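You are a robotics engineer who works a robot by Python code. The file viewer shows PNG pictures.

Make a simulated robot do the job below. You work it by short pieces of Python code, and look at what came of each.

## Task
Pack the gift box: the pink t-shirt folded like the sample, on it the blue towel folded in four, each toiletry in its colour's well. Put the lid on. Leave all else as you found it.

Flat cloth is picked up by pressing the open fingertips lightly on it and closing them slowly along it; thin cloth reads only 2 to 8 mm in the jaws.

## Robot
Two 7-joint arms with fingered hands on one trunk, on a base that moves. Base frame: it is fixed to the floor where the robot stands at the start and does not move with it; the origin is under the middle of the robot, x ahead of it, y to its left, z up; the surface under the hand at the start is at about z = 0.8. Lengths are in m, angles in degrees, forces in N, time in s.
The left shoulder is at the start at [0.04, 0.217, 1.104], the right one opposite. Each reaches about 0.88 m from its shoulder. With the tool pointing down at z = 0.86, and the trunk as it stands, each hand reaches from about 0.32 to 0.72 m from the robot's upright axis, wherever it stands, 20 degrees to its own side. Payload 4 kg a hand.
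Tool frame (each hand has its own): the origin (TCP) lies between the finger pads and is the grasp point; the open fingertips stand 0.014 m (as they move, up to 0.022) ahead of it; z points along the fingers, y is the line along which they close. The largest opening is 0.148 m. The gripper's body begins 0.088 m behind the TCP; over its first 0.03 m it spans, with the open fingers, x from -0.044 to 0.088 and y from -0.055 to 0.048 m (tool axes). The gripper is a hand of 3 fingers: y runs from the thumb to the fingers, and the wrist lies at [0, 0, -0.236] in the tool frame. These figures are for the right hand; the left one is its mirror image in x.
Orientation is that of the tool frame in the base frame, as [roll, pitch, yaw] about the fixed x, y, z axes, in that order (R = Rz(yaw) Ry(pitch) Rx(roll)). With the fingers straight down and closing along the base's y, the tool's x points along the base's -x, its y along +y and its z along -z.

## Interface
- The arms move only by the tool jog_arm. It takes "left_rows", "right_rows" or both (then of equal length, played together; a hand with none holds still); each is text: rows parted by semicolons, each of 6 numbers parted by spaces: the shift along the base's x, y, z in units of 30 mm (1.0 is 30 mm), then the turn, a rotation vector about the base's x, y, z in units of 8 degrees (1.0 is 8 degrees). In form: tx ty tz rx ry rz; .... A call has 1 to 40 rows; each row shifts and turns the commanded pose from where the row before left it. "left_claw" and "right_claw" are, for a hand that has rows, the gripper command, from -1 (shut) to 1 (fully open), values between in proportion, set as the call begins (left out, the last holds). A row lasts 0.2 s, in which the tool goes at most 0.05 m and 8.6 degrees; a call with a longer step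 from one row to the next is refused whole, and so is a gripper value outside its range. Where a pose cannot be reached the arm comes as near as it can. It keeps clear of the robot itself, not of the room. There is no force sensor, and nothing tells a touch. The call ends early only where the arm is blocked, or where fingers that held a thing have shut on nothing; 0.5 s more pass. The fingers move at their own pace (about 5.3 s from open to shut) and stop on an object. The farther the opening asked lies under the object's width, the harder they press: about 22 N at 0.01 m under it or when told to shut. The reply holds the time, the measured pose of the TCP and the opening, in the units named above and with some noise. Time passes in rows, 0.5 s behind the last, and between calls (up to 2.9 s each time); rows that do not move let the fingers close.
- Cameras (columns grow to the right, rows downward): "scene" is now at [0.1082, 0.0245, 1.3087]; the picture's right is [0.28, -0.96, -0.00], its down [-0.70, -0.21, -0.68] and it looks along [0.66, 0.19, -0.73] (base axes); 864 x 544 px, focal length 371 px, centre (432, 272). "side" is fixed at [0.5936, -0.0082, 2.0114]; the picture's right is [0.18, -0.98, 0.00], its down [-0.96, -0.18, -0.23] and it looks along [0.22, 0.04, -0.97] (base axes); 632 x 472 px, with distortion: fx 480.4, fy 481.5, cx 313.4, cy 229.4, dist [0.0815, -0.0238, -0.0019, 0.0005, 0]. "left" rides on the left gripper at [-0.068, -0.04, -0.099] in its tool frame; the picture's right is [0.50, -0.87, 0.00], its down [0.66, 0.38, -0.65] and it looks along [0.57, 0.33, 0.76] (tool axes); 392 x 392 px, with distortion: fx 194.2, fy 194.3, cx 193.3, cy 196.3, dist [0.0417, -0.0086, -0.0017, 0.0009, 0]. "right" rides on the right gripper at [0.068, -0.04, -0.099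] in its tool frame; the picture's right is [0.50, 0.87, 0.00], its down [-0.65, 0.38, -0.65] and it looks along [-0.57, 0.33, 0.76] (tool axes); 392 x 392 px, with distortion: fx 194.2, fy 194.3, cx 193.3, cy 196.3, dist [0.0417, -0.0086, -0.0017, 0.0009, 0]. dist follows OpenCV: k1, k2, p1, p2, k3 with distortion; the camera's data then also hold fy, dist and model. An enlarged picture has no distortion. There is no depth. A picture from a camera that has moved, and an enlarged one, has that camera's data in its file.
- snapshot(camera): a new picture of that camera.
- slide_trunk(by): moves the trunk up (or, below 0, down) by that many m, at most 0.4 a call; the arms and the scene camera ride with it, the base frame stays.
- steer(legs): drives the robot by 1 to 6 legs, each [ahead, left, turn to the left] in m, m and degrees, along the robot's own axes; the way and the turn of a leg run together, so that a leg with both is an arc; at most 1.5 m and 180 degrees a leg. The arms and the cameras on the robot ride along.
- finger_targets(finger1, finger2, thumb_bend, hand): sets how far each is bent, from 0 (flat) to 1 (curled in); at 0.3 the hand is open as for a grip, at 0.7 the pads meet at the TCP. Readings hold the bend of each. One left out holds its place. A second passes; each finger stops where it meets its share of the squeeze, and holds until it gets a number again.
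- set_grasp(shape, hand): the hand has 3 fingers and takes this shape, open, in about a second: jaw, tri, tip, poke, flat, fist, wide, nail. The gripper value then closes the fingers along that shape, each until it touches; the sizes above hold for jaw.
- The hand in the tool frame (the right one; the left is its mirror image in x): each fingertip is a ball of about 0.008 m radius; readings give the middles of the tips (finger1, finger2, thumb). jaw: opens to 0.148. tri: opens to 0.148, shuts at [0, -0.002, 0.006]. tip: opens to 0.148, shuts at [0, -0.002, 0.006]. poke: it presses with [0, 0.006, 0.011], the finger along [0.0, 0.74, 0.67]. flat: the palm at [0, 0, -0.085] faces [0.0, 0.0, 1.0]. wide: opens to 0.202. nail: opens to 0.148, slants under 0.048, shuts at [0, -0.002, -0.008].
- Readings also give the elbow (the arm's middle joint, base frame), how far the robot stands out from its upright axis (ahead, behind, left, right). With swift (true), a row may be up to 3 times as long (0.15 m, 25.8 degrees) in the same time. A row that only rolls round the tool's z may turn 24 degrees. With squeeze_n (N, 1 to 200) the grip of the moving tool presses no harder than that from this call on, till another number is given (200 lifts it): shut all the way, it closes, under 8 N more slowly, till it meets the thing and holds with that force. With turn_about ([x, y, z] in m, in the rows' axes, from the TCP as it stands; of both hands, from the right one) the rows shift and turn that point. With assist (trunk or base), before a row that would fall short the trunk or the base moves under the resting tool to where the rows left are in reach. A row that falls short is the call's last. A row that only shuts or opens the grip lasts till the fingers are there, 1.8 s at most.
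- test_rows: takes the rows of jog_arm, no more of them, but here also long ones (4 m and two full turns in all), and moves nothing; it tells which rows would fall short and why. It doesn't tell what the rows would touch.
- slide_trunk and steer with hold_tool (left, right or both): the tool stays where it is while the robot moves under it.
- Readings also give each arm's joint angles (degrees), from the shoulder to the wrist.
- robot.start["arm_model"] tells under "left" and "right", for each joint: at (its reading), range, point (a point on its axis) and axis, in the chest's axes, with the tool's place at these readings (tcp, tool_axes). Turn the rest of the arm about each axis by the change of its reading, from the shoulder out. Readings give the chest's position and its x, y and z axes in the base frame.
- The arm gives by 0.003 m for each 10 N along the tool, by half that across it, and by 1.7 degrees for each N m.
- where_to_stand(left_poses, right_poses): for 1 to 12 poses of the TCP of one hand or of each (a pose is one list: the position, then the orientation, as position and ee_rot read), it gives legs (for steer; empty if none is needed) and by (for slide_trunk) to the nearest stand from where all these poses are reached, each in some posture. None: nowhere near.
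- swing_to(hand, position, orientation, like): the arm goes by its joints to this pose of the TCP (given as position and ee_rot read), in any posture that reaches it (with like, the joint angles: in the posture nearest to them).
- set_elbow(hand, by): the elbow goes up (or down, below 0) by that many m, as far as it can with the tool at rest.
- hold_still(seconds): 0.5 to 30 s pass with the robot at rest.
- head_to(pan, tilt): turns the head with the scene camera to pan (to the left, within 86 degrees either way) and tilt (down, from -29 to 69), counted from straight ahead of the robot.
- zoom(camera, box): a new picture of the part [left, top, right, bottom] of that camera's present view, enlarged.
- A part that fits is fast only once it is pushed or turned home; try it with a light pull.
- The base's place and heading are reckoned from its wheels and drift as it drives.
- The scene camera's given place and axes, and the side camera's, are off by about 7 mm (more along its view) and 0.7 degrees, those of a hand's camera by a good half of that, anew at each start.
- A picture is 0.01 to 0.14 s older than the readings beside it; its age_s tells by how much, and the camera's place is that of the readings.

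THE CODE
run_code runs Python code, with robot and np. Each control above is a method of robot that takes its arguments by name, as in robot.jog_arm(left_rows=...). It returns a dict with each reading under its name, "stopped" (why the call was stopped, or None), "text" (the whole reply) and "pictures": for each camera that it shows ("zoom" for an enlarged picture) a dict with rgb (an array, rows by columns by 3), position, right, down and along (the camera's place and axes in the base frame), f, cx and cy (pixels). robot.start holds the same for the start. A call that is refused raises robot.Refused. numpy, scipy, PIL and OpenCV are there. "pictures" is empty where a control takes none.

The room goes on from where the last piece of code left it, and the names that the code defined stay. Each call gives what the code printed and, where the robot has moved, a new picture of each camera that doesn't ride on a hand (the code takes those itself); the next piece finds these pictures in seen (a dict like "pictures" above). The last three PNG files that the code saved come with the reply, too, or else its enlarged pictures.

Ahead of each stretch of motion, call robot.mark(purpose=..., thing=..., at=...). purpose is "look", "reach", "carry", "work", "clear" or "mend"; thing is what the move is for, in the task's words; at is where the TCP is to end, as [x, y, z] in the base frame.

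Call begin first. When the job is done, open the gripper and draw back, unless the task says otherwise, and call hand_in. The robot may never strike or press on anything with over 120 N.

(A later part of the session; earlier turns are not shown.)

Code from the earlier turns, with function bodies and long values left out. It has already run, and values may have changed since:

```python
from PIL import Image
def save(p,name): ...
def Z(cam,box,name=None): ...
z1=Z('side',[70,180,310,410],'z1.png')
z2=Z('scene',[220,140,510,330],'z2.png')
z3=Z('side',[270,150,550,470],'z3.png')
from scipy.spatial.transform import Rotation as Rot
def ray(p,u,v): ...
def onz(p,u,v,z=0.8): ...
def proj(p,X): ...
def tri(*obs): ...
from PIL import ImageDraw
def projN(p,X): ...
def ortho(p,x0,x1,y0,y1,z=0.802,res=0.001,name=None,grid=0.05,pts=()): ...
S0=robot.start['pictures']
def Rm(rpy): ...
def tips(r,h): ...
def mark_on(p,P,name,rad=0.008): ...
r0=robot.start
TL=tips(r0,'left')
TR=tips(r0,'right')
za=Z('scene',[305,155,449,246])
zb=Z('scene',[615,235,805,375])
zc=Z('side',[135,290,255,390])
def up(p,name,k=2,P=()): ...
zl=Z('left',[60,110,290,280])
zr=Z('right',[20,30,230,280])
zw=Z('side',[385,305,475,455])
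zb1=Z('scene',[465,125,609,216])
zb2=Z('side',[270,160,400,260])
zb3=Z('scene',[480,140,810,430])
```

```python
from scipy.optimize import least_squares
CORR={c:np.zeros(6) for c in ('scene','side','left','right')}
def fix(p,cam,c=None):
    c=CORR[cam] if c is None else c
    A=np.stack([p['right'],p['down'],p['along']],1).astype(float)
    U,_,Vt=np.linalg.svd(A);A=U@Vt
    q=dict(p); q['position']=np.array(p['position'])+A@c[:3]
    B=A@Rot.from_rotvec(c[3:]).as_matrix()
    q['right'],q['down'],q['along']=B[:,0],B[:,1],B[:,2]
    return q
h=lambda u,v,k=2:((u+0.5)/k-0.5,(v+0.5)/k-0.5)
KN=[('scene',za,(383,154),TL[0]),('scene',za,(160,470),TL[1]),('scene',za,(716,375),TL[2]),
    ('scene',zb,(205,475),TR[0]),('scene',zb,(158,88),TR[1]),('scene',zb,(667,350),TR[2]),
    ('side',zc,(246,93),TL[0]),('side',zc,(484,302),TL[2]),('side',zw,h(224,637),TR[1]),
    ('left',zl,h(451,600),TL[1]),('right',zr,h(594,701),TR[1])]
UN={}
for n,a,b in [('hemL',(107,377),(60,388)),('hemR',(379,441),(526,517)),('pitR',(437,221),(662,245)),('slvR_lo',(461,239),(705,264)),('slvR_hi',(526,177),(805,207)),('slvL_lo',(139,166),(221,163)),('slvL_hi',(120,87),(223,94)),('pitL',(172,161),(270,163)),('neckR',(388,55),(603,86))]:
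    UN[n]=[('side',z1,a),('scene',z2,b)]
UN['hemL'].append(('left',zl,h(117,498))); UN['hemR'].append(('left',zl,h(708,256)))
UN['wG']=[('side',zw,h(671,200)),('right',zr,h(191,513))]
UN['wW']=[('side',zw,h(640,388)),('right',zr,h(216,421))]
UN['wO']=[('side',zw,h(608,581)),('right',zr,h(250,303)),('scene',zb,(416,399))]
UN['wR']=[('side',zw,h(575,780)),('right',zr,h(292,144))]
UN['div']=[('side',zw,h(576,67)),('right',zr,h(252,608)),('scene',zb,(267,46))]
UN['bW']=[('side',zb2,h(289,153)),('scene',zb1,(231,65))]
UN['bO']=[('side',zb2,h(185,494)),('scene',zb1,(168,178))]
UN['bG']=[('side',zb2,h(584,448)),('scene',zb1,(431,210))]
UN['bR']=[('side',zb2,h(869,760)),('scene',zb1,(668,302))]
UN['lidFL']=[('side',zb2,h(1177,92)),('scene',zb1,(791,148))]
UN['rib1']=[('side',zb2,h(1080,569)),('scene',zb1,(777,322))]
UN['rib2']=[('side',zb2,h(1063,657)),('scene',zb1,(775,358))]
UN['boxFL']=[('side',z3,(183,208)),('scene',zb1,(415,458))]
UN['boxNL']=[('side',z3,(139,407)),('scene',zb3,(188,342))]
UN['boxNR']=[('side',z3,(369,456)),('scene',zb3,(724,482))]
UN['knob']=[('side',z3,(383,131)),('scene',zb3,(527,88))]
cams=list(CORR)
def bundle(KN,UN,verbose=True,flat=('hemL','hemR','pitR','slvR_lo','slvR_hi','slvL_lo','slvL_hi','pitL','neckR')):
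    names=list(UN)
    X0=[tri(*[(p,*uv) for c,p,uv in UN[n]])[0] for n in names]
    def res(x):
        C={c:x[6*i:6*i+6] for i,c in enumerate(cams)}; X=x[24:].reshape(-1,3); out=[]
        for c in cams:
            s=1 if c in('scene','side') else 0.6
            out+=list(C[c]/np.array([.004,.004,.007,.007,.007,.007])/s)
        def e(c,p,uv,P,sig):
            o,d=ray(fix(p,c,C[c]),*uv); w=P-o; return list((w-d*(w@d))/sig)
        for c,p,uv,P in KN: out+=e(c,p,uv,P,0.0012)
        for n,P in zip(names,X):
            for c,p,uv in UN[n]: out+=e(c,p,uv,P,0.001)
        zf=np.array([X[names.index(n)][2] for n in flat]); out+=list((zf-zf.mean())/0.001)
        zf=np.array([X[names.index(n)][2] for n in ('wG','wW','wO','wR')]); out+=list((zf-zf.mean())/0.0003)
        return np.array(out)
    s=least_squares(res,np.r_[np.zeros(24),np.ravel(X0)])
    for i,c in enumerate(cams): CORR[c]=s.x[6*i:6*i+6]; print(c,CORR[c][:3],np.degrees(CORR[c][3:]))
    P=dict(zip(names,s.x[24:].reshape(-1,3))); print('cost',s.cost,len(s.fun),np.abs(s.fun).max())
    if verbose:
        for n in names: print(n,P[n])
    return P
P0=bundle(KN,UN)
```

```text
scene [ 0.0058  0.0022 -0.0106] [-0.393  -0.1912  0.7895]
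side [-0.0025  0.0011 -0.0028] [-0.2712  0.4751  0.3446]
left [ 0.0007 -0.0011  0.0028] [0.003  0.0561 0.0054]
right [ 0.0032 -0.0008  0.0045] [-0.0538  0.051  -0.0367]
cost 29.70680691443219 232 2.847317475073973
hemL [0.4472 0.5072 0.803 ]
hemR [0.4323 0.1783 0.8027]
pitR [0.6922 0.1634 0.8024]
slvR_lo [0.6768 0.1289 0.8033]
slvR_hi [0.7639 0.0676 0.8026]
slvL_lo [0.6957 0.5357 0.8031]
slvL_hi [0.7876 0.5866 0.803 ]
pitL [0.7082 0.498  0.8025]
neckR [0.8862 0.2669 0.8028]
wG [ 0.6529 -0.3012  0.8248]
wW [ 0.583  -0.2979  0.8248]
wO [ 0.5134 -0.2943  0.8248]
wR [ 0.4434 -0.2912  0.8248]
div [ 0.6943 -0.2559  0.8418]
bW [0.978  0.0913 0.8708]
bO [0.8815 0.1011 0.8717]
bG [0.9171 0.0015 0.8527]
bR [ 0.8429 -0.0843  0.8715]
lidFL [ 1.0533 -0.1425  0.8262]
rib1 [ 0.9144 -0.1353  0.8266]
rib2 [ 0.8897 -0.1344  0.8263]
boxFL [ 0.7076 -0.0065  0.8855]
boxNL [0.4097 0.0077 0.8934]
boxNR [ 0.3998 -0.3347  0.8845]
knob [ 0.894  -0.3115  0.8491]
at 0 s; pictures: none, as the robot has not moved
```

```python
AM=robot.start['arm_model']
def fk(h,q):
    m=AM[h]; R=np.eye(3); t=np.zeros(3); pts=[]
    for i in range(7):
        a=np.array(m['axis'][i]);a/=np.linalg.norm(a); p=np.array(m['point'][i])
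        pts.append(R@p+t)
        Ri=Rot.from_rotvec(a*np.radians(q[i]-m['at'][i])).as_matrix()
        t=t+R@(p-Ri@p); R=R@Ri
    return R@np.array(m['tcp'])+t, R@np.array(m['tool_axes']).T, np.array(pts)
def ik(h,pos,R,q0,base=(0,0,0),cz=1.1036,elb=None):
    Rb=Rot.from_euler('z',base[2],degrees=True).as_matrix(); o=np.array([base[0],base[1],cz])+Rb@[0.005,0,0]
    p=Rb.T@(np.array(pos)-o); Rt=Rb.T@R
    rg=np.array(AM[h]['range'])
    def f(q):
        t,Rq,pts=fk(h,q)
        return np.r_[(t-p)*100,Rot.from_matrix(Rq.T@Rt).as_rotvec()*20,(q-q0)*0.0015]
    s=least_squares(f,np.clip(q0,rg[:,0]+2.1,rg[:,1]-2.1),bounds=(rg[:,0]+2,rg[:,1]-2))
    t,Rq,pts=fk(h,s.x)
    return s.x,np.linalg.norm(t-p),np.degrees(np.linalg.norm(Rot.from_matrix(Rq.T@Rt).as_rotvec())),pts@Rb.T+o
def Rd(yaw=0,tx=0,ty=0):
    # fingers down, turned by yaw from the start orientation; then fingers lean toward +x by tx, +y by ty (deg)
    R=Rot.from_euler('z',yaw,degrees=True)*Rot.from_euler('xyz',[180,0,180],degrees=True)
    return (Rot.from_rotvec(np.radians([ty,-tx,0]))*R).as_matrix()
print(Rd(0,20,0)[:,2],Rd(0,0,20)[:,2])
O=(P0['hemL']+P0['hemR'])[:2]/2; ang=np.radians(-2.66); eS=np.array([np.cos(ang),np.sin(ang)]); eT=np.array([-eS[1],eS[0]])
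def ST(s,t,z): return np.r_[O+s*eS+t*eT,z]
for n in ('hemL','hemR','pitR','slvR_lo','slvR_hi','slvL_lo','slvL_hi','pitL','neckR'): print(n,(P0[n][:2]-O)@eS,(P0[n][:2]-O)@eT)
qL=np.array(r0['left_joint angles']);qR=np.array(r0['right_joint angles'])
for base in [(0.17,0.335,-2.7),(0.2,0.335,-2.7),(0.22,0.335,-2.7)]:
    print(base)
    for nm,hh,pos,R in [('L hemR',"left",ST(0.02,-0.145,0.82),Rd(0)),('L hemR end','left',ST(0.02,-0.03,0.83),Rd(0,0,-20)),('R slv','right',ST(0.315,-0.235,0.82),Rd(0)),('R slv end','right',ST(0.315,0.06,0.83),Rd(0,15,0)),('R sh','right',ST(0.41,-0.07,0.82),Rd(0,0,8)),('R hem end','right',ST(0.02,-0.07,0.83),Rd(0,10,10))]:
        q,e,a,pts=ik(hh,pos,R,qL if hh=='left' else qR,base)
        print(' ',nm,q.round(0),round(e,4),round(a,1),pts[3].round(2),pts[5].round(2))
```

```text
[ 0.342   0.     -0.9397] [ 0.      0.342  -0.9397]
hemL -0.000169915573449312 0.16463952406758026
hemR 0.0001699155734492539 -0.1646395240675802
pitR 0.2604312310960244 -0.16743604711331703
slvR_lo 0.24669188193358885 -0.2026277900232
slvR_hi 0.33656005845144144 -0.25975262882424077
slvL_lo 0.2467083558133434 0.20467899247806998
slvL_hi 0.3360946520774148 0.2597894742379546
pitL 0.26089579657242495 0.16752727708912177
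neckR 0.4494592780368338 -0.05503675793050573
(0.17, 0.335, -2.7)
  L hemR [  75.   -8.  -87.  110. -146.  124.  -14.] 0.0 0.0 [0.56 0.45 1.01] [0.45 0.2  1.06]
  L hemR end [  64.   22.  -75.  140. -149.  114.  -14.] 0.0 0.0 [0.54 0.64 0.96] [0.46 0.39 1.05]
  R slv [  82.   32.  -85.   76. -132.  109.   96.] 0.0 0.0 [ 0.51 -0.07  1.06] [0.74 0.09 1.06]
  R slv end [  82.   -2.  -85.   68. -146.  104.  125.] 0.0 0.0 [0.56 0.14 1.06] [0.7  0.39 1.06]
  R sh [  84.   -7.  -80.   11. -124.  100.   74.] 0.0046 1.6 [0.56 0.17 1.08] [0.84 0.22 1.05]
  R hem end [  65.   22.  -75.  142. -159.  134.  150.] 0.0134 4.3 [ 0.52 -0.01  0.97] [0.44 0.24 1.06]
(0.2, 0.335, -2.7)
  L hemR [  73.  -10.  -87.  113. -148.  127.  -10.] 0.0 0.0 [0.59 0.44 1.01] [0.45 0.2  1.06]
  L hemR end [  63.   19.  -76.  142. -150.  118.  -12.] 0.0057 1.8 [0.57 0.62 0.95] [0.47 0.39 1.05]
  R slv [  81.   36.  -84.   85. -132.  110.  101.] 0.0 0.0 [ 0.53 -0.09  1.06] [0.74 0.09 1.06]
  R slv end [  81.    0.  -86.   78. -148.  107.  130.] 0.0 0.0 [0.59 0.13 1.05] [0.7  0.39 1.06]
  R sh [  82.    4.  -80.   39. -128.  103.   89.] 0.0 0.0 [0.59 0.1  1.06] [0.85 0.22 1.05]
  R hem end [  64.   18.  -74.  142. -161.  141.  149.] 0.0245 8.0 [0.55 0.02 0.96] [0.46 0.26 1.06]
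(0.22, 0.335, -2.7)
  L hemR [  72.  -12.  -87.  116. -149.  129.   -8.] 0.0 0.0 [0.6  0.43 1.  ] [0.45 0.2  1.06]
  L hemR end [  62.   16.  -76.  142. -150.  120.  -11.] 0.0126 4.0 [0.59 0.61 0.95] [0.48 0.38 1.05]
  R slv [  80.   38.  -84.   91. -133.  110.  104.] 0.0 0.0 [ 0.54 -0.1   1.06] [0.74 0.09 1.06]
  R slv end [  81.    1.  -86.   83. -149.  109.  133.] 0.0 0.0 [0.61 0.12 1.05] [0.7  0.39 1.06]
  R sh [  81.    9.  -80.   51. -129.  104.   95.] 0.0 0.0 [0.61 0.07 1.05] [0.85 0.22 1.05]
  R hem end [  63.   15.  -75.  142. -161.  144.  150.] 0.0315 10.4 [0.57 0.03 0.95] [0.48 0.27 1.06]
at 0 s; pictures: none, as the robot has not moved
```

```python
from scipy.interpolate import PchipInterpolator
from scipy.spatial.transform import Slerp
LAST=dict(robot.start)
def upd(r,show=True):
    global LAST
    LAST={**LAST,**r}
    if show:
        print('t',r.get('time_s'),'stopped',r.get('stopped'),'base',r.get('robot x, y, heading'),'chest',r.get('chest position'))
        for hh in ('left','right'):
            print(' ',hh,r[hh+'_position'],r[hh+'_ee_rot'],'open',r[hh+'_opening'],'bend',r[hh+'_bend'],'q',r[hh+'_joint angles'])
    return r
def pose(hh): return np.array(LAST[hh+'_position'],float),Rm(LAST[hh+'_ee_rot'])
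def rows(start,poses):
    p,R=start; out=[]
    for p2,R2 in poses:
        d=(np.array(p2)-p)/0.03; w=np.degrees(Rot.from_matrix(R2@R.T).as_rotvec())/8
        out.append(' '.join('%.4f'%v for v in np.r_[d,w])); p,R=np.array(p2,float),R2
    return '; '.join(out)
def plan(start,wps,n=None,v=0.032,w=6.5,times=None):
    P=np.array([start[0]]+[a for a,b in wps],float); Rs=Rot.from_matrix([start[1]]+[b for a,b in wps])
    if times is None:
        seg=np.maximum(np.linalg.norm(np.diff(P,axis=0),axis=1)/v,np.degrees((Rs[1:]*Rs[:-1].inv()).magnitude())/w); seg=np.maximum(seg,0.3)
    else: seg=np.array(times,float)
    T=np.r_[0,np.cumsum(seg)]
    if n is None: n=int(np.ceil(T[-1]*1.2))+1
    u=np.arange(1,n+1)/n; a=0.16
    e=np.where(u<a,u*u/(2*a),np.where(u>1-a,1-a-(1-u)**2/(2*a),u-a/2))/(1-a); t=np.clip(e*T[-1],0,T[-1])
    f=PchipInterpolator(T,P); S=Slerp(T,Rs)
    return [(f(x),S(x).as_matrix()) for x in t]
def claw(o): return float(np.clip(2*o/0.148-1,-1,1))
def jog(L=None,R=None,lo=None,ro=None,sL=None,sR=None,test=False,show=True,**kw):
    a={}
    if L is not None: a['left_rows']=rows(sL or pose('left'),L)
    if R is not None: a['right_rows']=rows(sR or pose('right'),R)
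    if test:
        t=robot.test_rows(**a); print(t['text']); return t
    if lo is not None: a['left_claw']=claw(lo)
    if ro is not None: a['right_claw']=claw(ro)
    return upd(robot.jog_arm(**a,**kw),show)
def both(wL,wR,n=None,**kw):
    if n is None: n=max(len(plan(pose('left'),wL,**kw)),len(plan(pose('right'),wR,**kw)))
    return plan(pose('left'),wL,n=n,**kw),plan(pose('right'),wR,n=n,**kw)
def snap(cam): return fix(robot.snapshot(camera=cam)['pictures'][cam],cam)
def ZF(cam,box,name=None): return fix(Z(cam,box,name),cam)
robot.mark(purpose='reach',thing='pink t-shirt',at=[0.75,0.09,0.82])
r=upd(robot.steer(legs=[[0.14,0.335,0]]))
r=upd(robot.head_to(pan=0,tilt=50))
print(r['text'])
```

```text
t 3.2 stopped None base [0.1383, 0.3345, 0.1] chest [0.145, 0.3381, 1.1036]
  left [0.6745, 0.5792, 0.9533] [180.0, -0.1, -179.9] open 0.148 bend [0.3, 0.3, 0.3] q [101.5, 41.0, -92.2, 90.9, -120.5, 116.8, -79.0]
  right [0.5547, 0.158, 0.9889] [-180.0, -0.1, -179.9] open 0.148 bend [0.3, 0.3, 0.3] q [97.5, 41.5, -75.3, 117.8, -123.9, 131.9, 120.5]
t 4.3 stopped None base [0.1383, 0.3344, 0.1] chest [0.1451, 0.3384, 1.1036]
  left [0.6747, 0.5794, 0.9531] [180.0, -0.1, -179.9] open 0.148 bend [0.3, 0.3, 0.3] q [101.5, 41.0, -92.2, 90.8, -120.5, 116.8, -79.0]
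  right [0.5549, 0.1581, 0.9888] [-180.0, -0.1, -179.9] open 0.148 bend [0.3, 0.3, 0.3] q [97.5, 41.5, -75.3, 117.7, -123.9, 131.9, 120.5]
time_s: 4.3
left_position: [0.6747, 0.5794, 0.9531]
left_ee_rot: [180.0, -0.1, -179.9]
left_opening: 0.148
left_shape: jaw
left_bend: [0.3, 0.3, 0.3]
left_fingertips: [[-0.0707, 0.0408, 0.0062], [0.0704, 0.0405, 0.0061], [-0.0001, -0.0817, 0.0058]]
left_joint angles: [101.5, 41.0, -92.2, 90.8, -120.5, 116.8, -79.0]
left_elbow: [0.469, 0.772, 1.162]
right_position: [0.5549, 0.1581, 0.9888]
right_ee_rot: [-180.0, -0.1, -179.9]
right_opening: 0.148
right_shape: jaw
right_bend: [0.3, 0.3, 0.3]
right_fingertips: [[0.0701, 0.041, 0.0056], [-0.0707, 0.0408, 0.007], [0.0001, -0.0818, 0.0058]]
right_joint angles: [97.5, 41.5, -75.3, 117.7, -123.9, 131.9, 120.5]
right_elbow: [0.47, -0.098, 1.1501]
trunk travel left (down, up): [-0.274, 0.231]
robot x, y, heading: [0.1383, 0.3344, 0.1]
stands out: [0.63, 0.28, 0.5, 0.51]
chest position: [0.1451, 0.3384, 1.1036]
chest axes: [[1.0, 0.0009, -0.0047], [-0.0009, 1.0, -0.0001], [0.0047, 0.0001, 1.0]]
head pan, tilt: [0.0, 50.1]
at 4 s; pictures: scene, side
```

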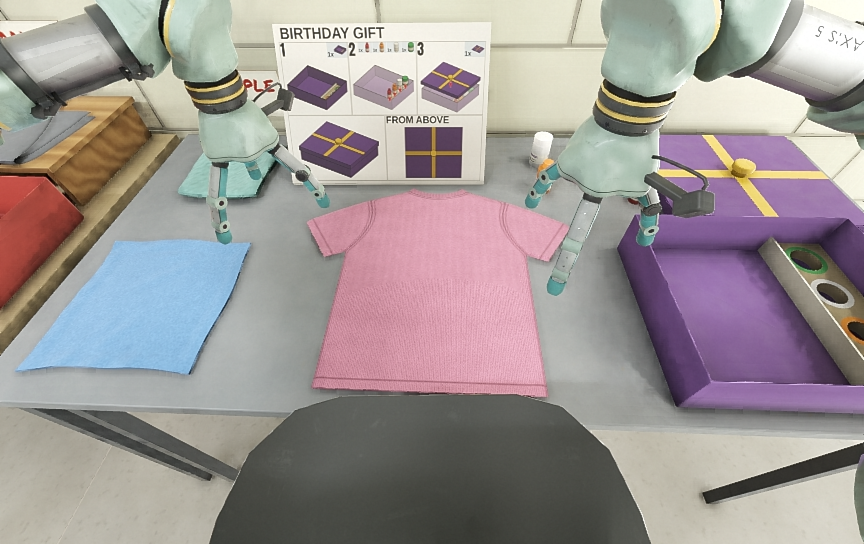

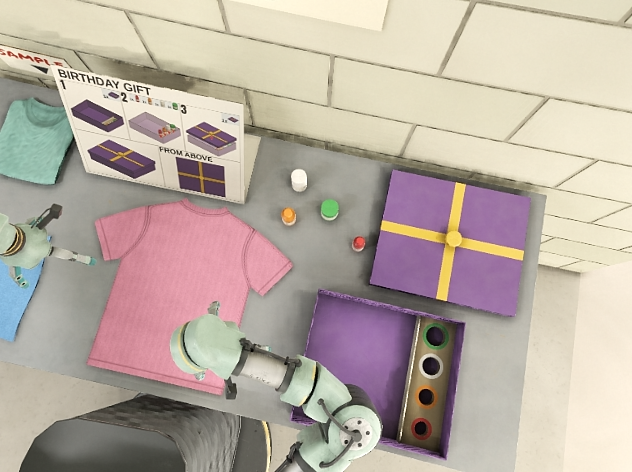

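```python
sc=fix(seen['scene'],'scene'); print(sc['position'],sc['along'])
names=('hemL','hemR','pitR','slvR_lo','slvR_hi','slvL_lo','slvL_hi','pitL','neckR')
zz=ZF('scene',[270,170,610,410])
ortho(zz,0.40,0.92,0.03,0.63,z=0.803,res=0.0006,name='o1.png',pts=[P0[n] for n in names]);
zt=ZF('scene',[0,220,280,400])
ortho(zt,0.42,0.80,0.62,1.0,z=0.803,res=0.0006,name='o2.png');
zs=ZF('scene',[165,130,295,210],'z3.png')
```

```text
[0.2397 0.3327 1.3104] [ 0.6326  0.0041 -0.7744]
at 4 s; pictures: o1.png, o2.png, z3.png
```

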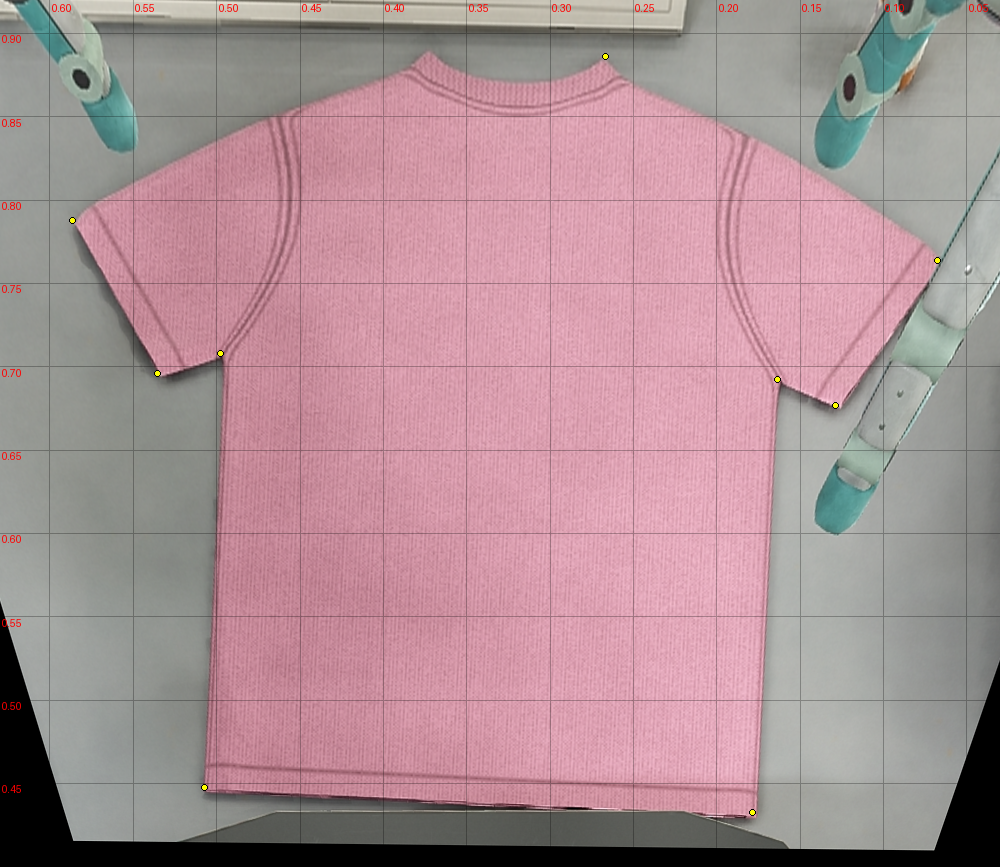

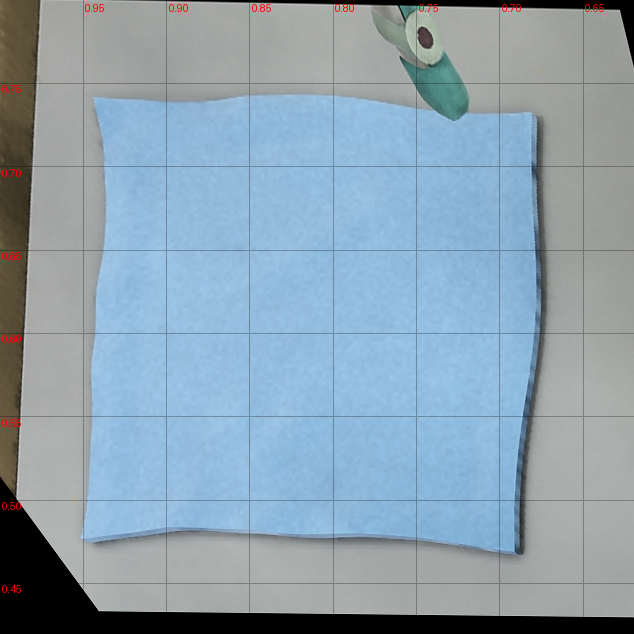

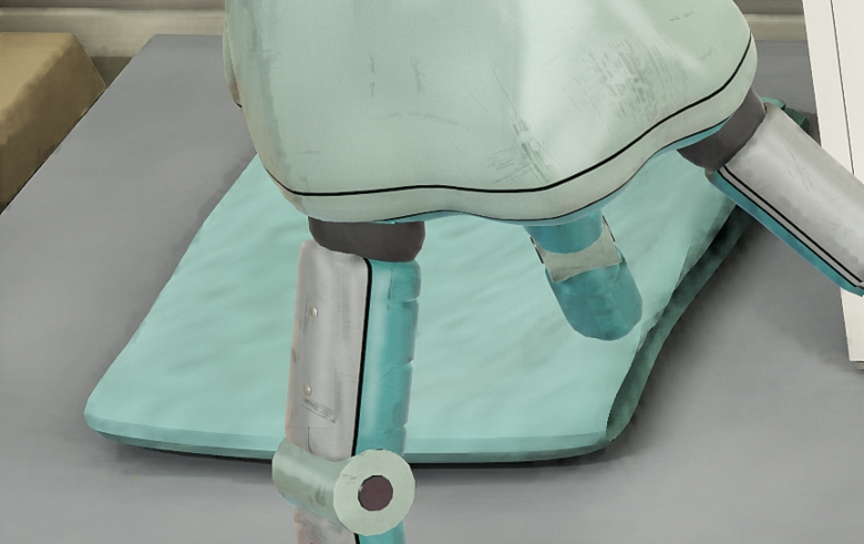

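```python
O=O+np.array([-0.0012,-0.0012])
gL=ST(0.036,-0.165+0.009,0.842); RL=Rd(-2.66)
gR=ST(0.327,-0.224,0.842); RR=Rd(12)
L,R=both([(gL+[0.02,0.06,0.05],RL),(gL,RL)],[(gR+[-0.02,0,0.06],RR),(gR,RR)])
print(len(L)); t=jog(L,R,test=True)
```

```text
19
every row is in reach
left fingertips at the last pose, as now bent (base frame): [[0.539, 0.222, 0.837], [0.397, 0.228, 0.837], [0.462, 0.102, 0.837]]
right fingertips at the last pose, as now bent (base frame): [[0.676, 0.128, 0.837], [0.814, 0.158, 0.837], [0.77, 0.022, 0.837]]
at 4 s; pictures: scene, side
```

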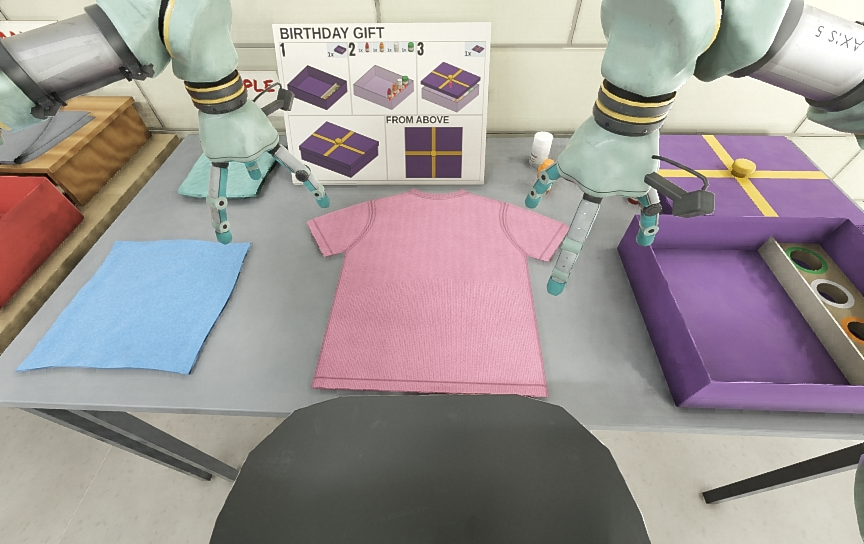

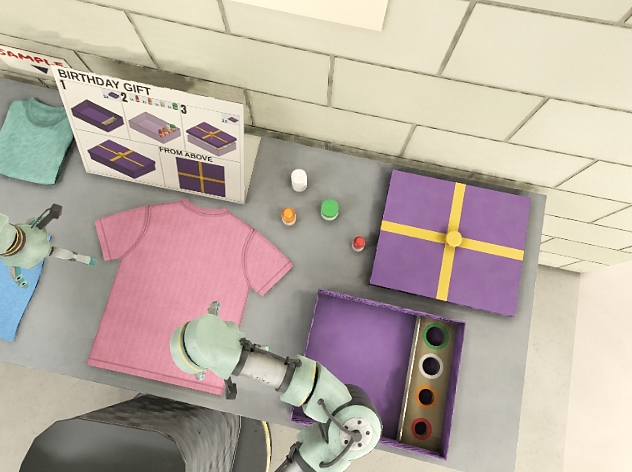

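```python
robot.mark(purpose='reach',thing='pink t-shirt, right sleeve and hem corner',at=gR.round(3).tolist())
r=jog(L,R,lo=0.05,ro=0.05)
print(r['left_fingertips'],r['right_fingertips']); print(tips(r,'left'),tips(r,'right'))
a=ZF('scene',[480,150,660,290]); mark_on(a,tips(r,'right'),'z1.png')
a=ZF('scene',[450,280,630,420]); mark_on(a,tips(r,'left'),'z2.png')
def hands(name='h.png',k=2):
    A=[snap(c) for c in ('left','right')]
    I=Image.fromarray(np.hstack([a['rgb'] for a in A]).astype(np.uint8)); I.resize((int(I.size[0]*k),int(I.size[1]*k)),Image.BICUBIC).save(name); return A
H=hands(k=1.6)
```

```text
t 9.5 stopped None base [0.1383, 0.3344, 0.1] chest [0.1454, 0.3364, 1.1053]
  left [0.466, 0.184, 0.8433] [179.8, 0.0, 177.3] open 0.0496 bend [0.57, 0.57, 0.57] q [84.0, -11.1, -89.1, 99.8, -133.2, 114.0, -19.7]
  right [0.7539, 0.1028, 0.8438] [179.8, -0.1, -168.2] open 0.0492 bend [0.56, 0.57, 0.57] q [86.5, 30.7, -87.5, 67.7, -128.0, 108.7, 80.3]
[[-0.0272, 0.0165, 0.0061], [0.0278, 0.0158, 0.0058], [0.0, -0.0331, 0.0064]] [[0.0284, 0.0163, 0.0061], [-0.0286, 0.0169, 0.0064], [-0.0002, -0.0329, 0.0059]]
[[0.4939 0.1992 0.8373]
 [0.439  0.2011 0.8376]
 [0.4644 0.151  0.8368]] [[0.7228 0.113  0.8378]
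 [0.7784 0.1252 0.8374]
 [0.7608 0.0707 0.8378]]
at 9 s; pictures: scene, side, z1.png, z2.png, h.png
```

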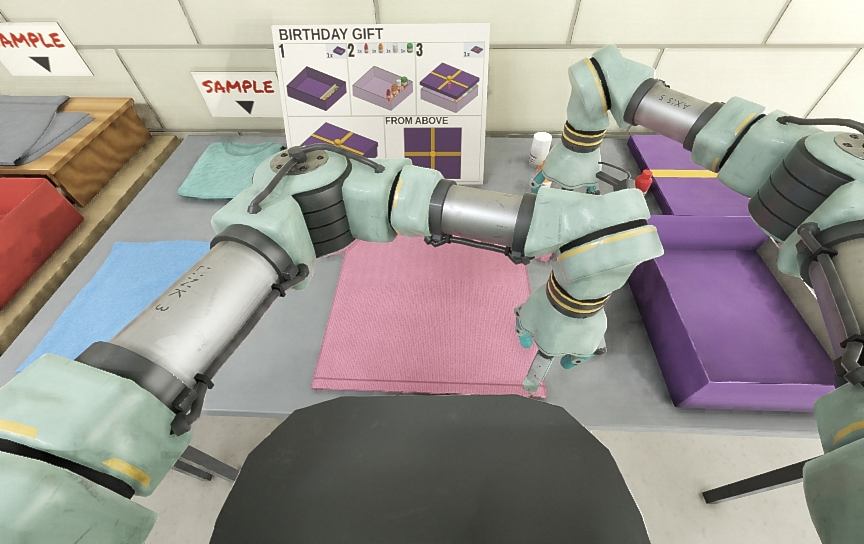

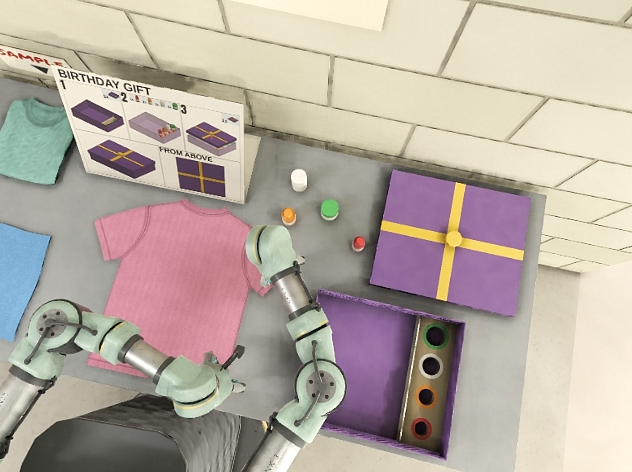

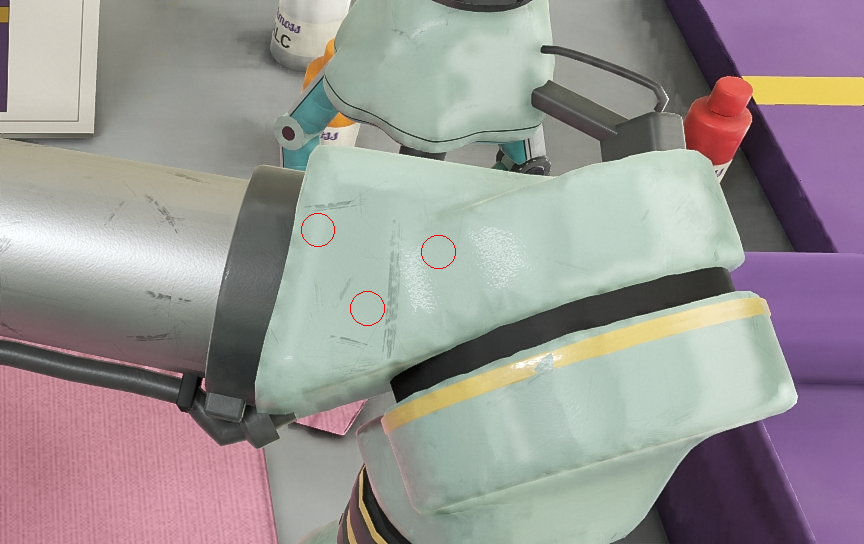

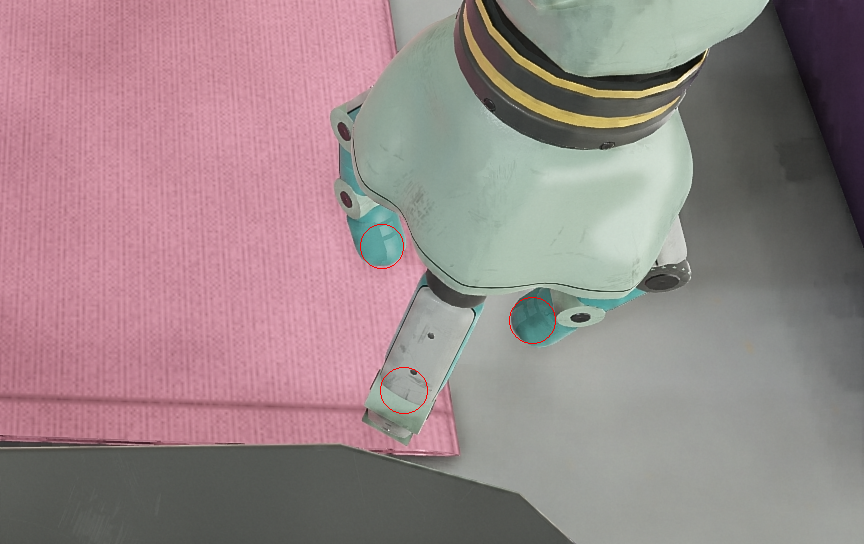

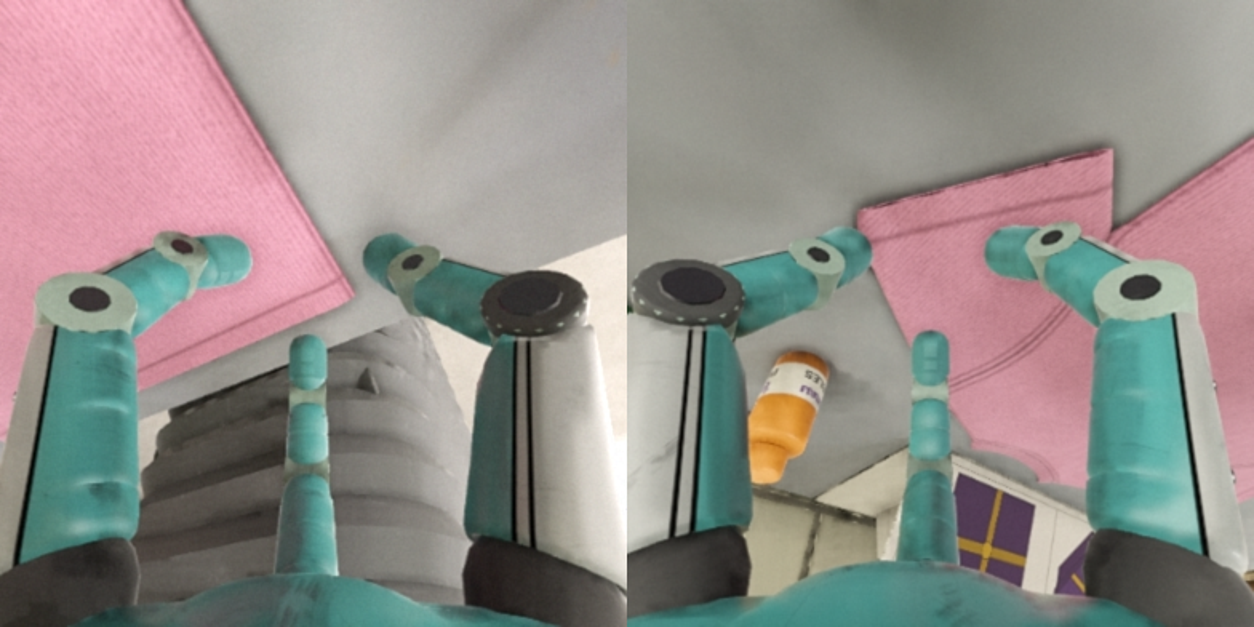

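```python
gL[2]=gR[2]=0.8145
L,R=both([(gL,RL)],[(gR,RR)],n=5)
r=jog(L,R)
print(r['left_fingertips'],r['right_fingertips']); print(tips(r,'left'),tips(r,'right'))
H=hands(k=1.6)
```

```text
t 10.9 stopped None base [0.1383, 0.3344, 0.1] chest [0.1445, 0.3368, 1.1054]
  left [0.4676, 0.1841, 0.8164] [-179.8, 0.0, 177.3] open 0.05 bend [0.57, 0.57, 0.57] q [81.3, -10.7, -91.5, 99.1, -135.0, 111.3, -19.2]
  right [0.754, 0.1029, 0.8163] [-179.9, 0.1, -167.9] open 0.0496 bend [0.57, 0.57, 0.57] q [83.6, 30.4, -87.2, 67.0, -128.6, 105.6, 81.1]
[[-0.0272, 0.0165, 0.0061], [0.0278, 0.0158, 0.0058], [0.0, -0.0331, 0.0064]] [[0.0284, 0.0163, 0.0061], [-0.0276, 0.0153, 0.0063], [-0.0002, -0.0329, 0.0059]]
[[0.4955 0.1993 0.8102]
 [0.4406 0.2012 0.8105]
 [0.466  0.151  0.8101]] [[0.7228 0.1129 0.8101]
 [0.7778 0.1236 0.81  ]
 [0.7611 0.0708 0.8105]]
at 11 s; pictures: scene, side, h.png
```

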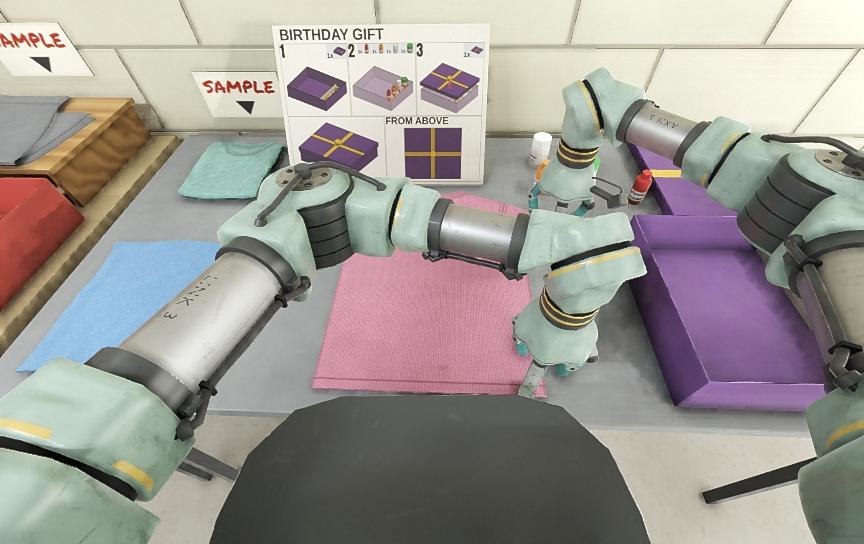

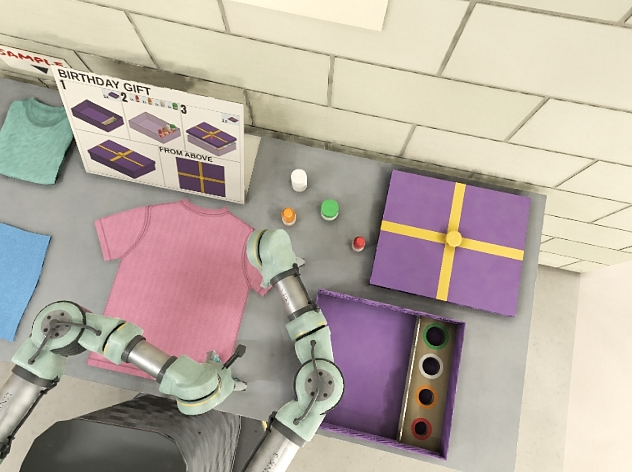

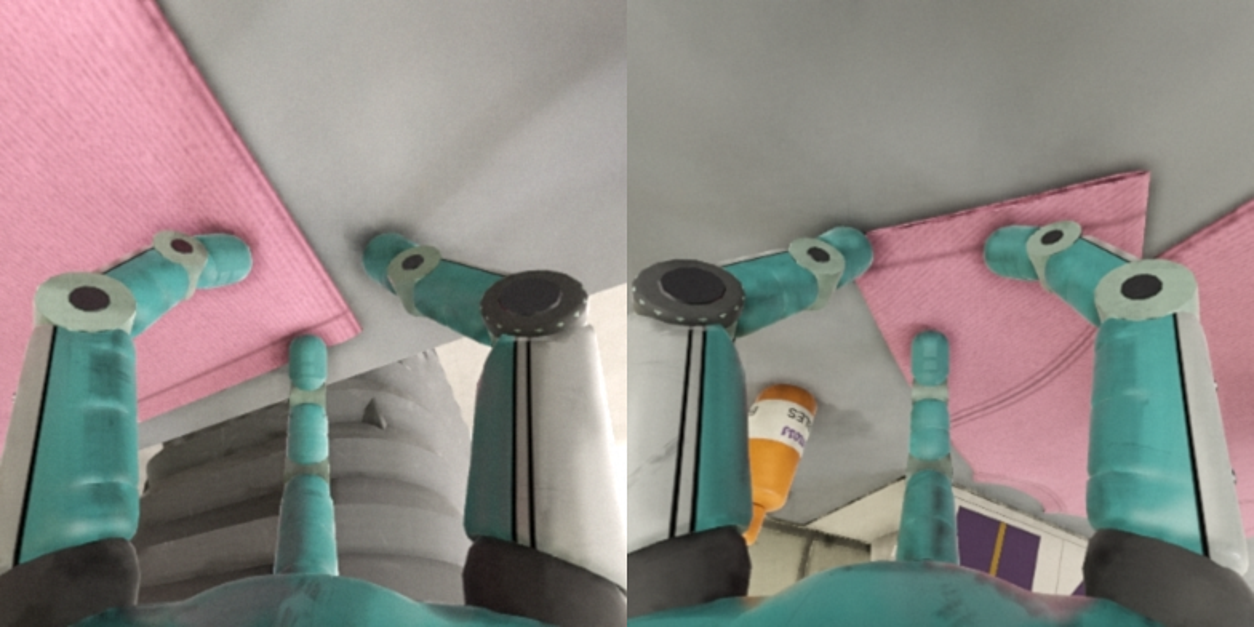

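```python
r=robot.snapshot(camera='left'); print(r['text'])
a=ZF('left',[110,110,290,250],'z1.png'); a=ZF('right',[110,100,290,250],'z2.png')
```

```text
taken
at 11 s; pictures: z1.png, z2.png
```

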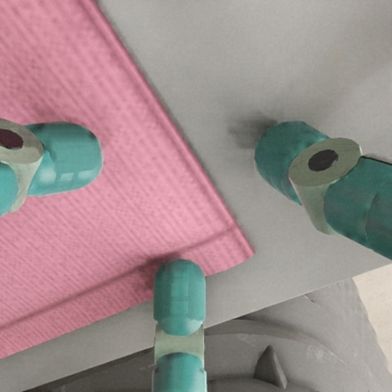

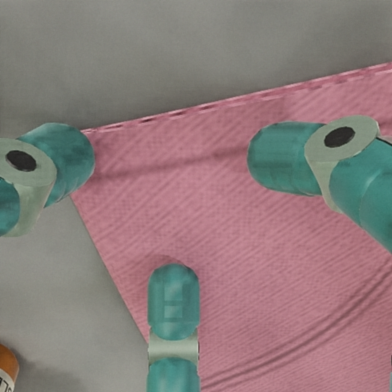

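```python
CAMT={}
for hh in ('left','right'):
    p=S0[hh]; R_=Rm(r0[hh+'_ee_rot']); A=np.stack([p['right'],p['down'],p['along']],1)
    CAMT[hh]=(R_.T@(p['position']-np.array(r0[hh+'_position'])),R_.T@A); print(CAMT[hh][0])
def now(hh):
    p=robot.snapshot(camera=hh)['pictures'][hh]; A=np.stack([p['right'],p['down'],p['along']],1)
    R_=Rot.from_matrix(A@CAMT[hh][1].T).as_matrix(); return p['position']-R_@CAMT[hh][0],R_
for hh in ('left','right'):
    for i in range(3):
        p,R_=now(hh); print(hh,p,Rot.from_matrix(R_).as_euler('xyz',degrees=True))
sc=snap('scene'); a=ZF('left',[110,110,290,250])
print(tri((a,254,256),(fix(z2,'scene'),526,517)), onz(a,254,256,0.803))
```

```text
[-0.0692 -0.0401 -0.0988]
[ 0.0677 -0.0404 -0.099 ]
left [0.4676 0.1842 0.8163] [-179.7785    0.043   177.264 ]
left [0.4676 0.1842 0.8163] [-179.7785    0.043   177.264 ]
left [0.4676 0.1842 0.8163] [-179.7785    0.043   177.264 ]
right [0.7538 0.1027 0.8163] [-179.8933    0.0904 -167.8803]
right [0.7538 0.1027 0.8163] [-179.8933    0.0904 -167.8803]
right [0.7538 0.1027 0.8163] [-179.8933    0.0904 -167.8803]
(array([0.4313, 0.1768, 0.8041]), [0.0007, 0.0007]) [0.4305 0.1764 0.803 ]
at 11 s; pictures: 047_zoom.png
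```

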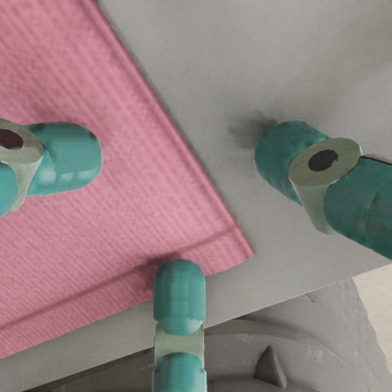

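```python
def lin(start,d,n,hold=0,dz0=0):
    p,R_=start; out=[(p+np.array(d)*min(1,(i+1)/n)+[0,0,dz0],R_) for i in range(n+hold)]; return out
def V(s,t,z=0): return np.r_[s*eS+t*eT,z]
robot.mark(purpose='reach',thing='pink t-shirt, pinch sleeve and hem corner',at=gR.round(3).tolist())
r=jog(lin(pose('left'),V(0.014,0.008),9,2,-0.001),lin(pose('right'),V(-0.003,0.010),9,2,-0.001),lo=0,ro=0)
print(r['left_fingertips'],r['right_fingertips'])
H=hands(k=1.6)
a=ZF('left',[110,110,290,250],'z1.png'); a=ZF('right',[110,100,290,250],'z2.png')
```

```text
t 13.7 stopped None base [0.1383, 0.3344, 0.1] chest [0.1443, 0.3366, 1.1028]
  left [0.4822, 0.1902, 0.8163] [-179.7, 0.1, 177.2] open 0.0 bend [0.68, 0.68, 0.7] q [81.4, -9.2, -90.7, 98.1, -135.1, 111.7, -22.0]
  right [0.7519, 0.1127, 0.8164] [-179.9, 0.3, -167.8] open 0.0 bend [0.68, 0.68, 0.7] q [83.7, 29.9, -87.1, 68.1, -128.8, 105.9, 82.5]
[[-0.0097, 0.0069, 0.0062], [0.011, 0.007, 0.0065], [-0.0002, -0.0034, 0.0063]] [[0.0106, 0.0073, 0.0054], [-0.0102, 0.0073, 0.0062], [0.0009, -0.0044, 0.0065]]
at 15 s; pictures: scene, side, h.png, z1.png, z2.png
```

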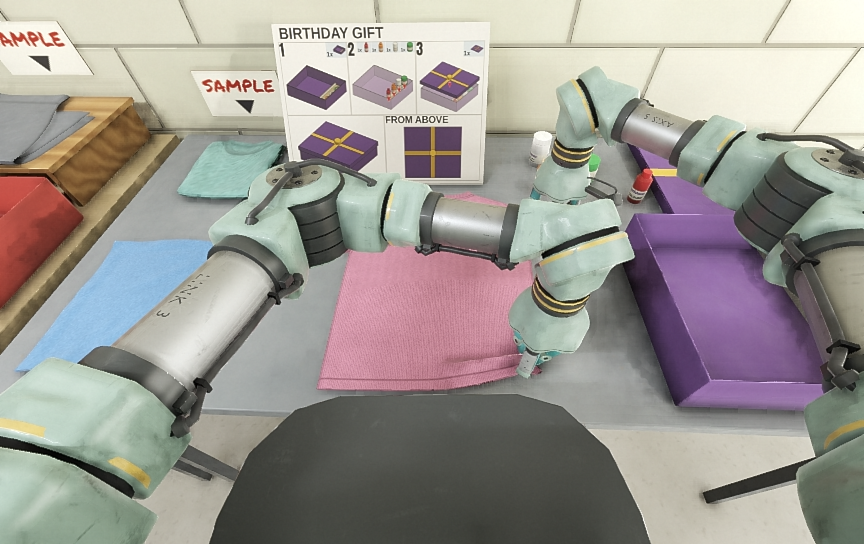

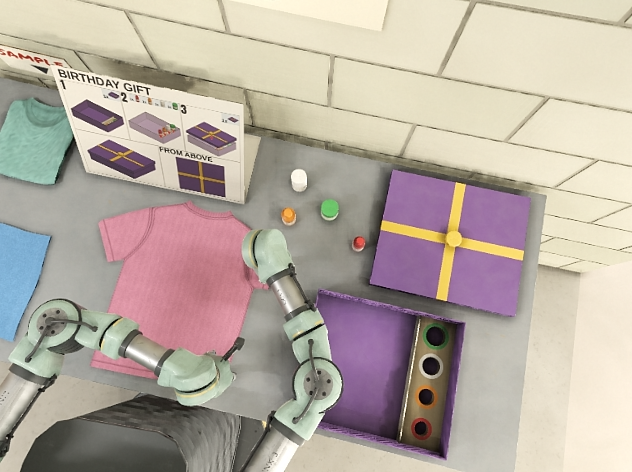

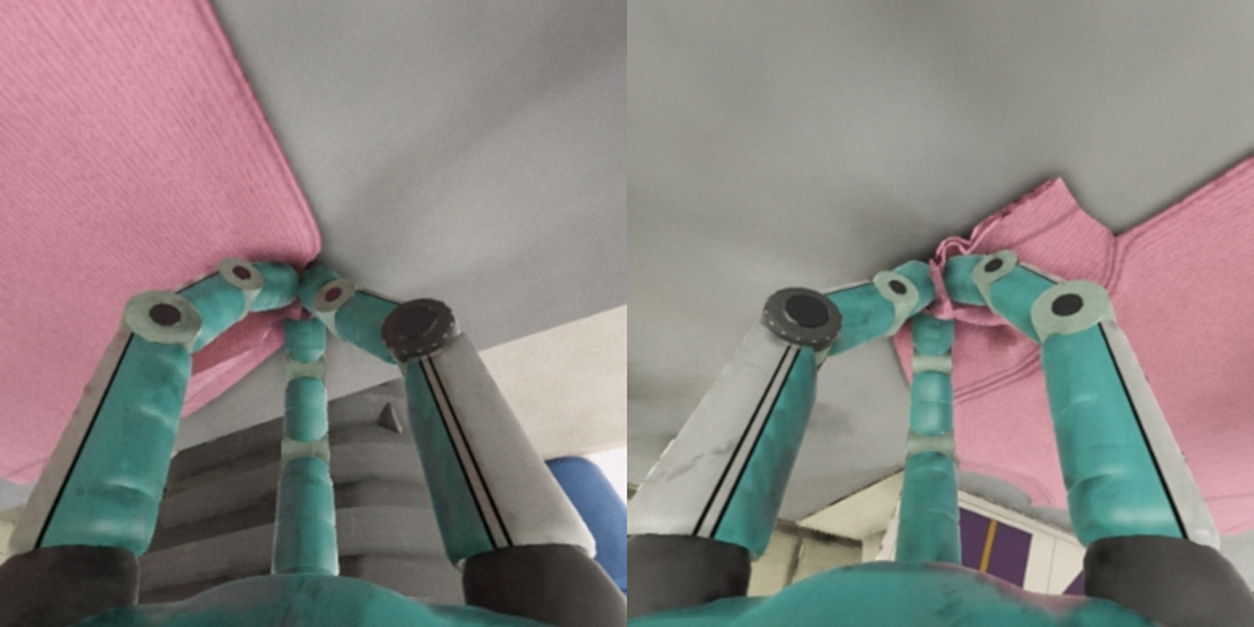

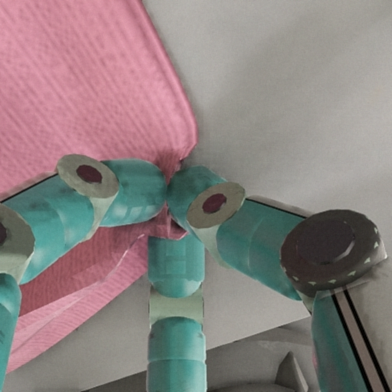

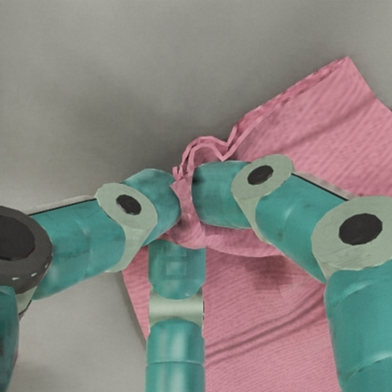

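```python
def top(name='o1.png',cam='side',x0=0.38,x1=0.93,y0=0.03,y1=0.63,z=0.804,res=0.0007,pts=(),off=None):
    p=robot.snapshot(camera=cam)['pictures'][cam]
    c=np.array([proj(fix(p,cam),[x,y,z]) for x in(x0,x1) for y in (y0,y1)]); Hh,W=p['rgb'].shape[:2]
    box=[max(0,c[:,0].min()),max(0,c[:,1].min()),min(W,c[:,0].max()),min(Hh,c[:,1].max())]
    q=ZF(cam,[int(b) for b in box]); ortho(q,x0,x1,y0,y1,z=z,res=res,name=name,pts=pts); return q
top(pts=[P0[n] for n in names]);
```

```text
at 16 s; pictures: o1.png
```

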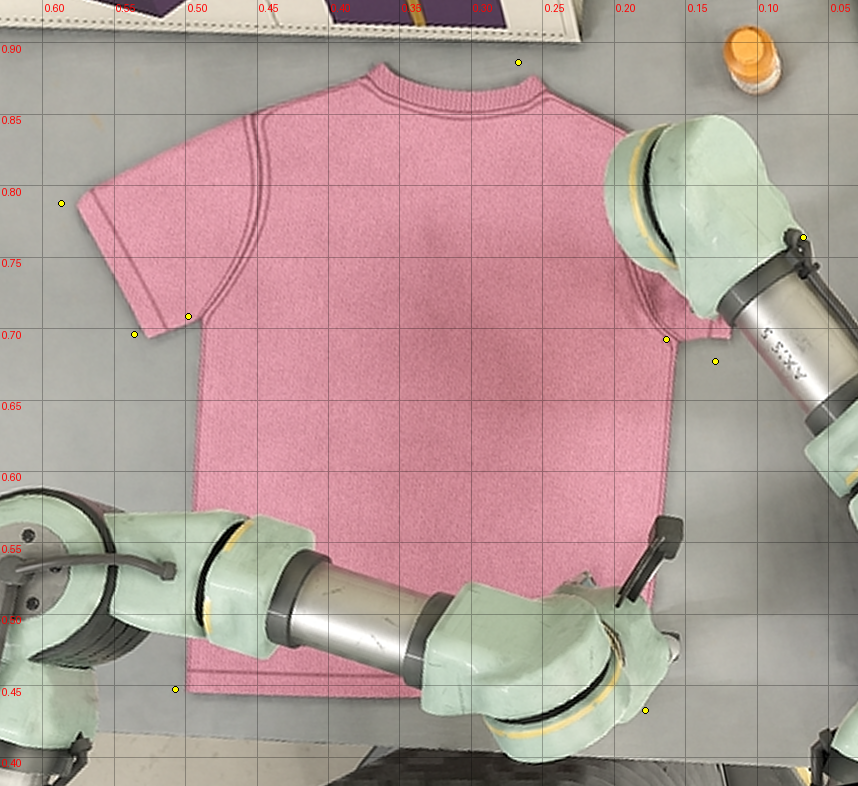

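```python
O=np.array([0.4385,0.3333])
def st(p): d=np.array(p[:2])-O; return d@eS,d@eT
def slerp(Ra,Rb,u): return Slerp([0,1],Rot.from_matrix([Ra,Rb]))(float(np.clip(u,0,1))).as_matrix()
def arcpts(p0,p1,hgt,Ra,Rb,us,rpow=1.0):
    out=[]
    for u in us:
        a=np.pi*u; p=p0+(p1-p0)*(1-np.cos(a))/2+np.array([0,0,hgt*np.sin(a)])
        out.append((p,slerp(Ra,Rb,u**rpow)))
    return out
pL,RLa=pose('left'); pR,RRa=pose('right'); sL_,tL_=st(pL); sR_,tR_=st(pR); print(sL_,tL_,sR_,tR_)
eL=ST(sL_-0.003,-0.087+0.052,0.826); eR=ST(sR_,-0.087+0.116,0.83)
RLb=Rd(-2.66,0,-38); RRb=Rd(0,12,-15)
u1=np.linspace(0,0.5,9)[1:]; u2=np.linspace(0.5,1,9)[1:]
AL=lambda us:arcpts(pL,eL,0.04,RLa,RLb,us); AR=lambda us:arcpts(pR,eR,0.092,RRa,RRb,us)
t=jog(AL(np.r_[u1,u2]),AR(np.r_[u1,u2]),test=True)
if 'every row' in t['text']:
    robot.mark(purpose='work',thing='pink t-shirt, fold right side in',at=eR.round(3).tolist())
    r=jog(AL(u1),AR(u1)); print(r['left_fingertips'],r['right_fingertips']); H=hands(k=1.6)
```

```text
0.05029405375843193 -0.14091773542228087 0.3233001607759371 -0.2058177009935084
every row is in reach
left fingertips at the last pose, as now bent (base frame): [[0.494, 0.298, 0.814], [0.473, 0.299, 0.814], [0.484, 0.289, 0.82]]
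right fingertips at the last pose, as now bent (base frame): [[0.754, 0.352, 0.817], [0.774, 0.353, 0.821], [0.763, 0.342, 0.822]]
t 18.0 stopped None base [0.1383, 0.3344, -0.0] chest [0.1455, 0.3373, 1.1028]
  left [0.4829, 0.2446, 0.8585] [-161.2, 0.9, 177.7] open 0.0 bend [0.68, 0.68, 0.7] q [76.4, 9.7, -79.7, 120.6, -136.4, 103.5, -16.7]
  right [0.7565, 0.2299, 0.9118] [-172.1, 5.6, -173.6] open 0.0 bend [0.68, 0.68, 0.7] q [94.7, 15.7, -90.2, 70.0, -134.5, 116.1, 99.0]
[[-0.0089, 0.0071, 0.0063], [0.011, 0.007, 0.0065], [-0.0002, -0.0034, 0.0063]] [[0.0106, 0.0073, 0.0054], [-0.0102, 0.0073, 0.0062], [0.0009, -0.0044, 0.0065]]
at 18 s; pictures: scene, side, h.png
```

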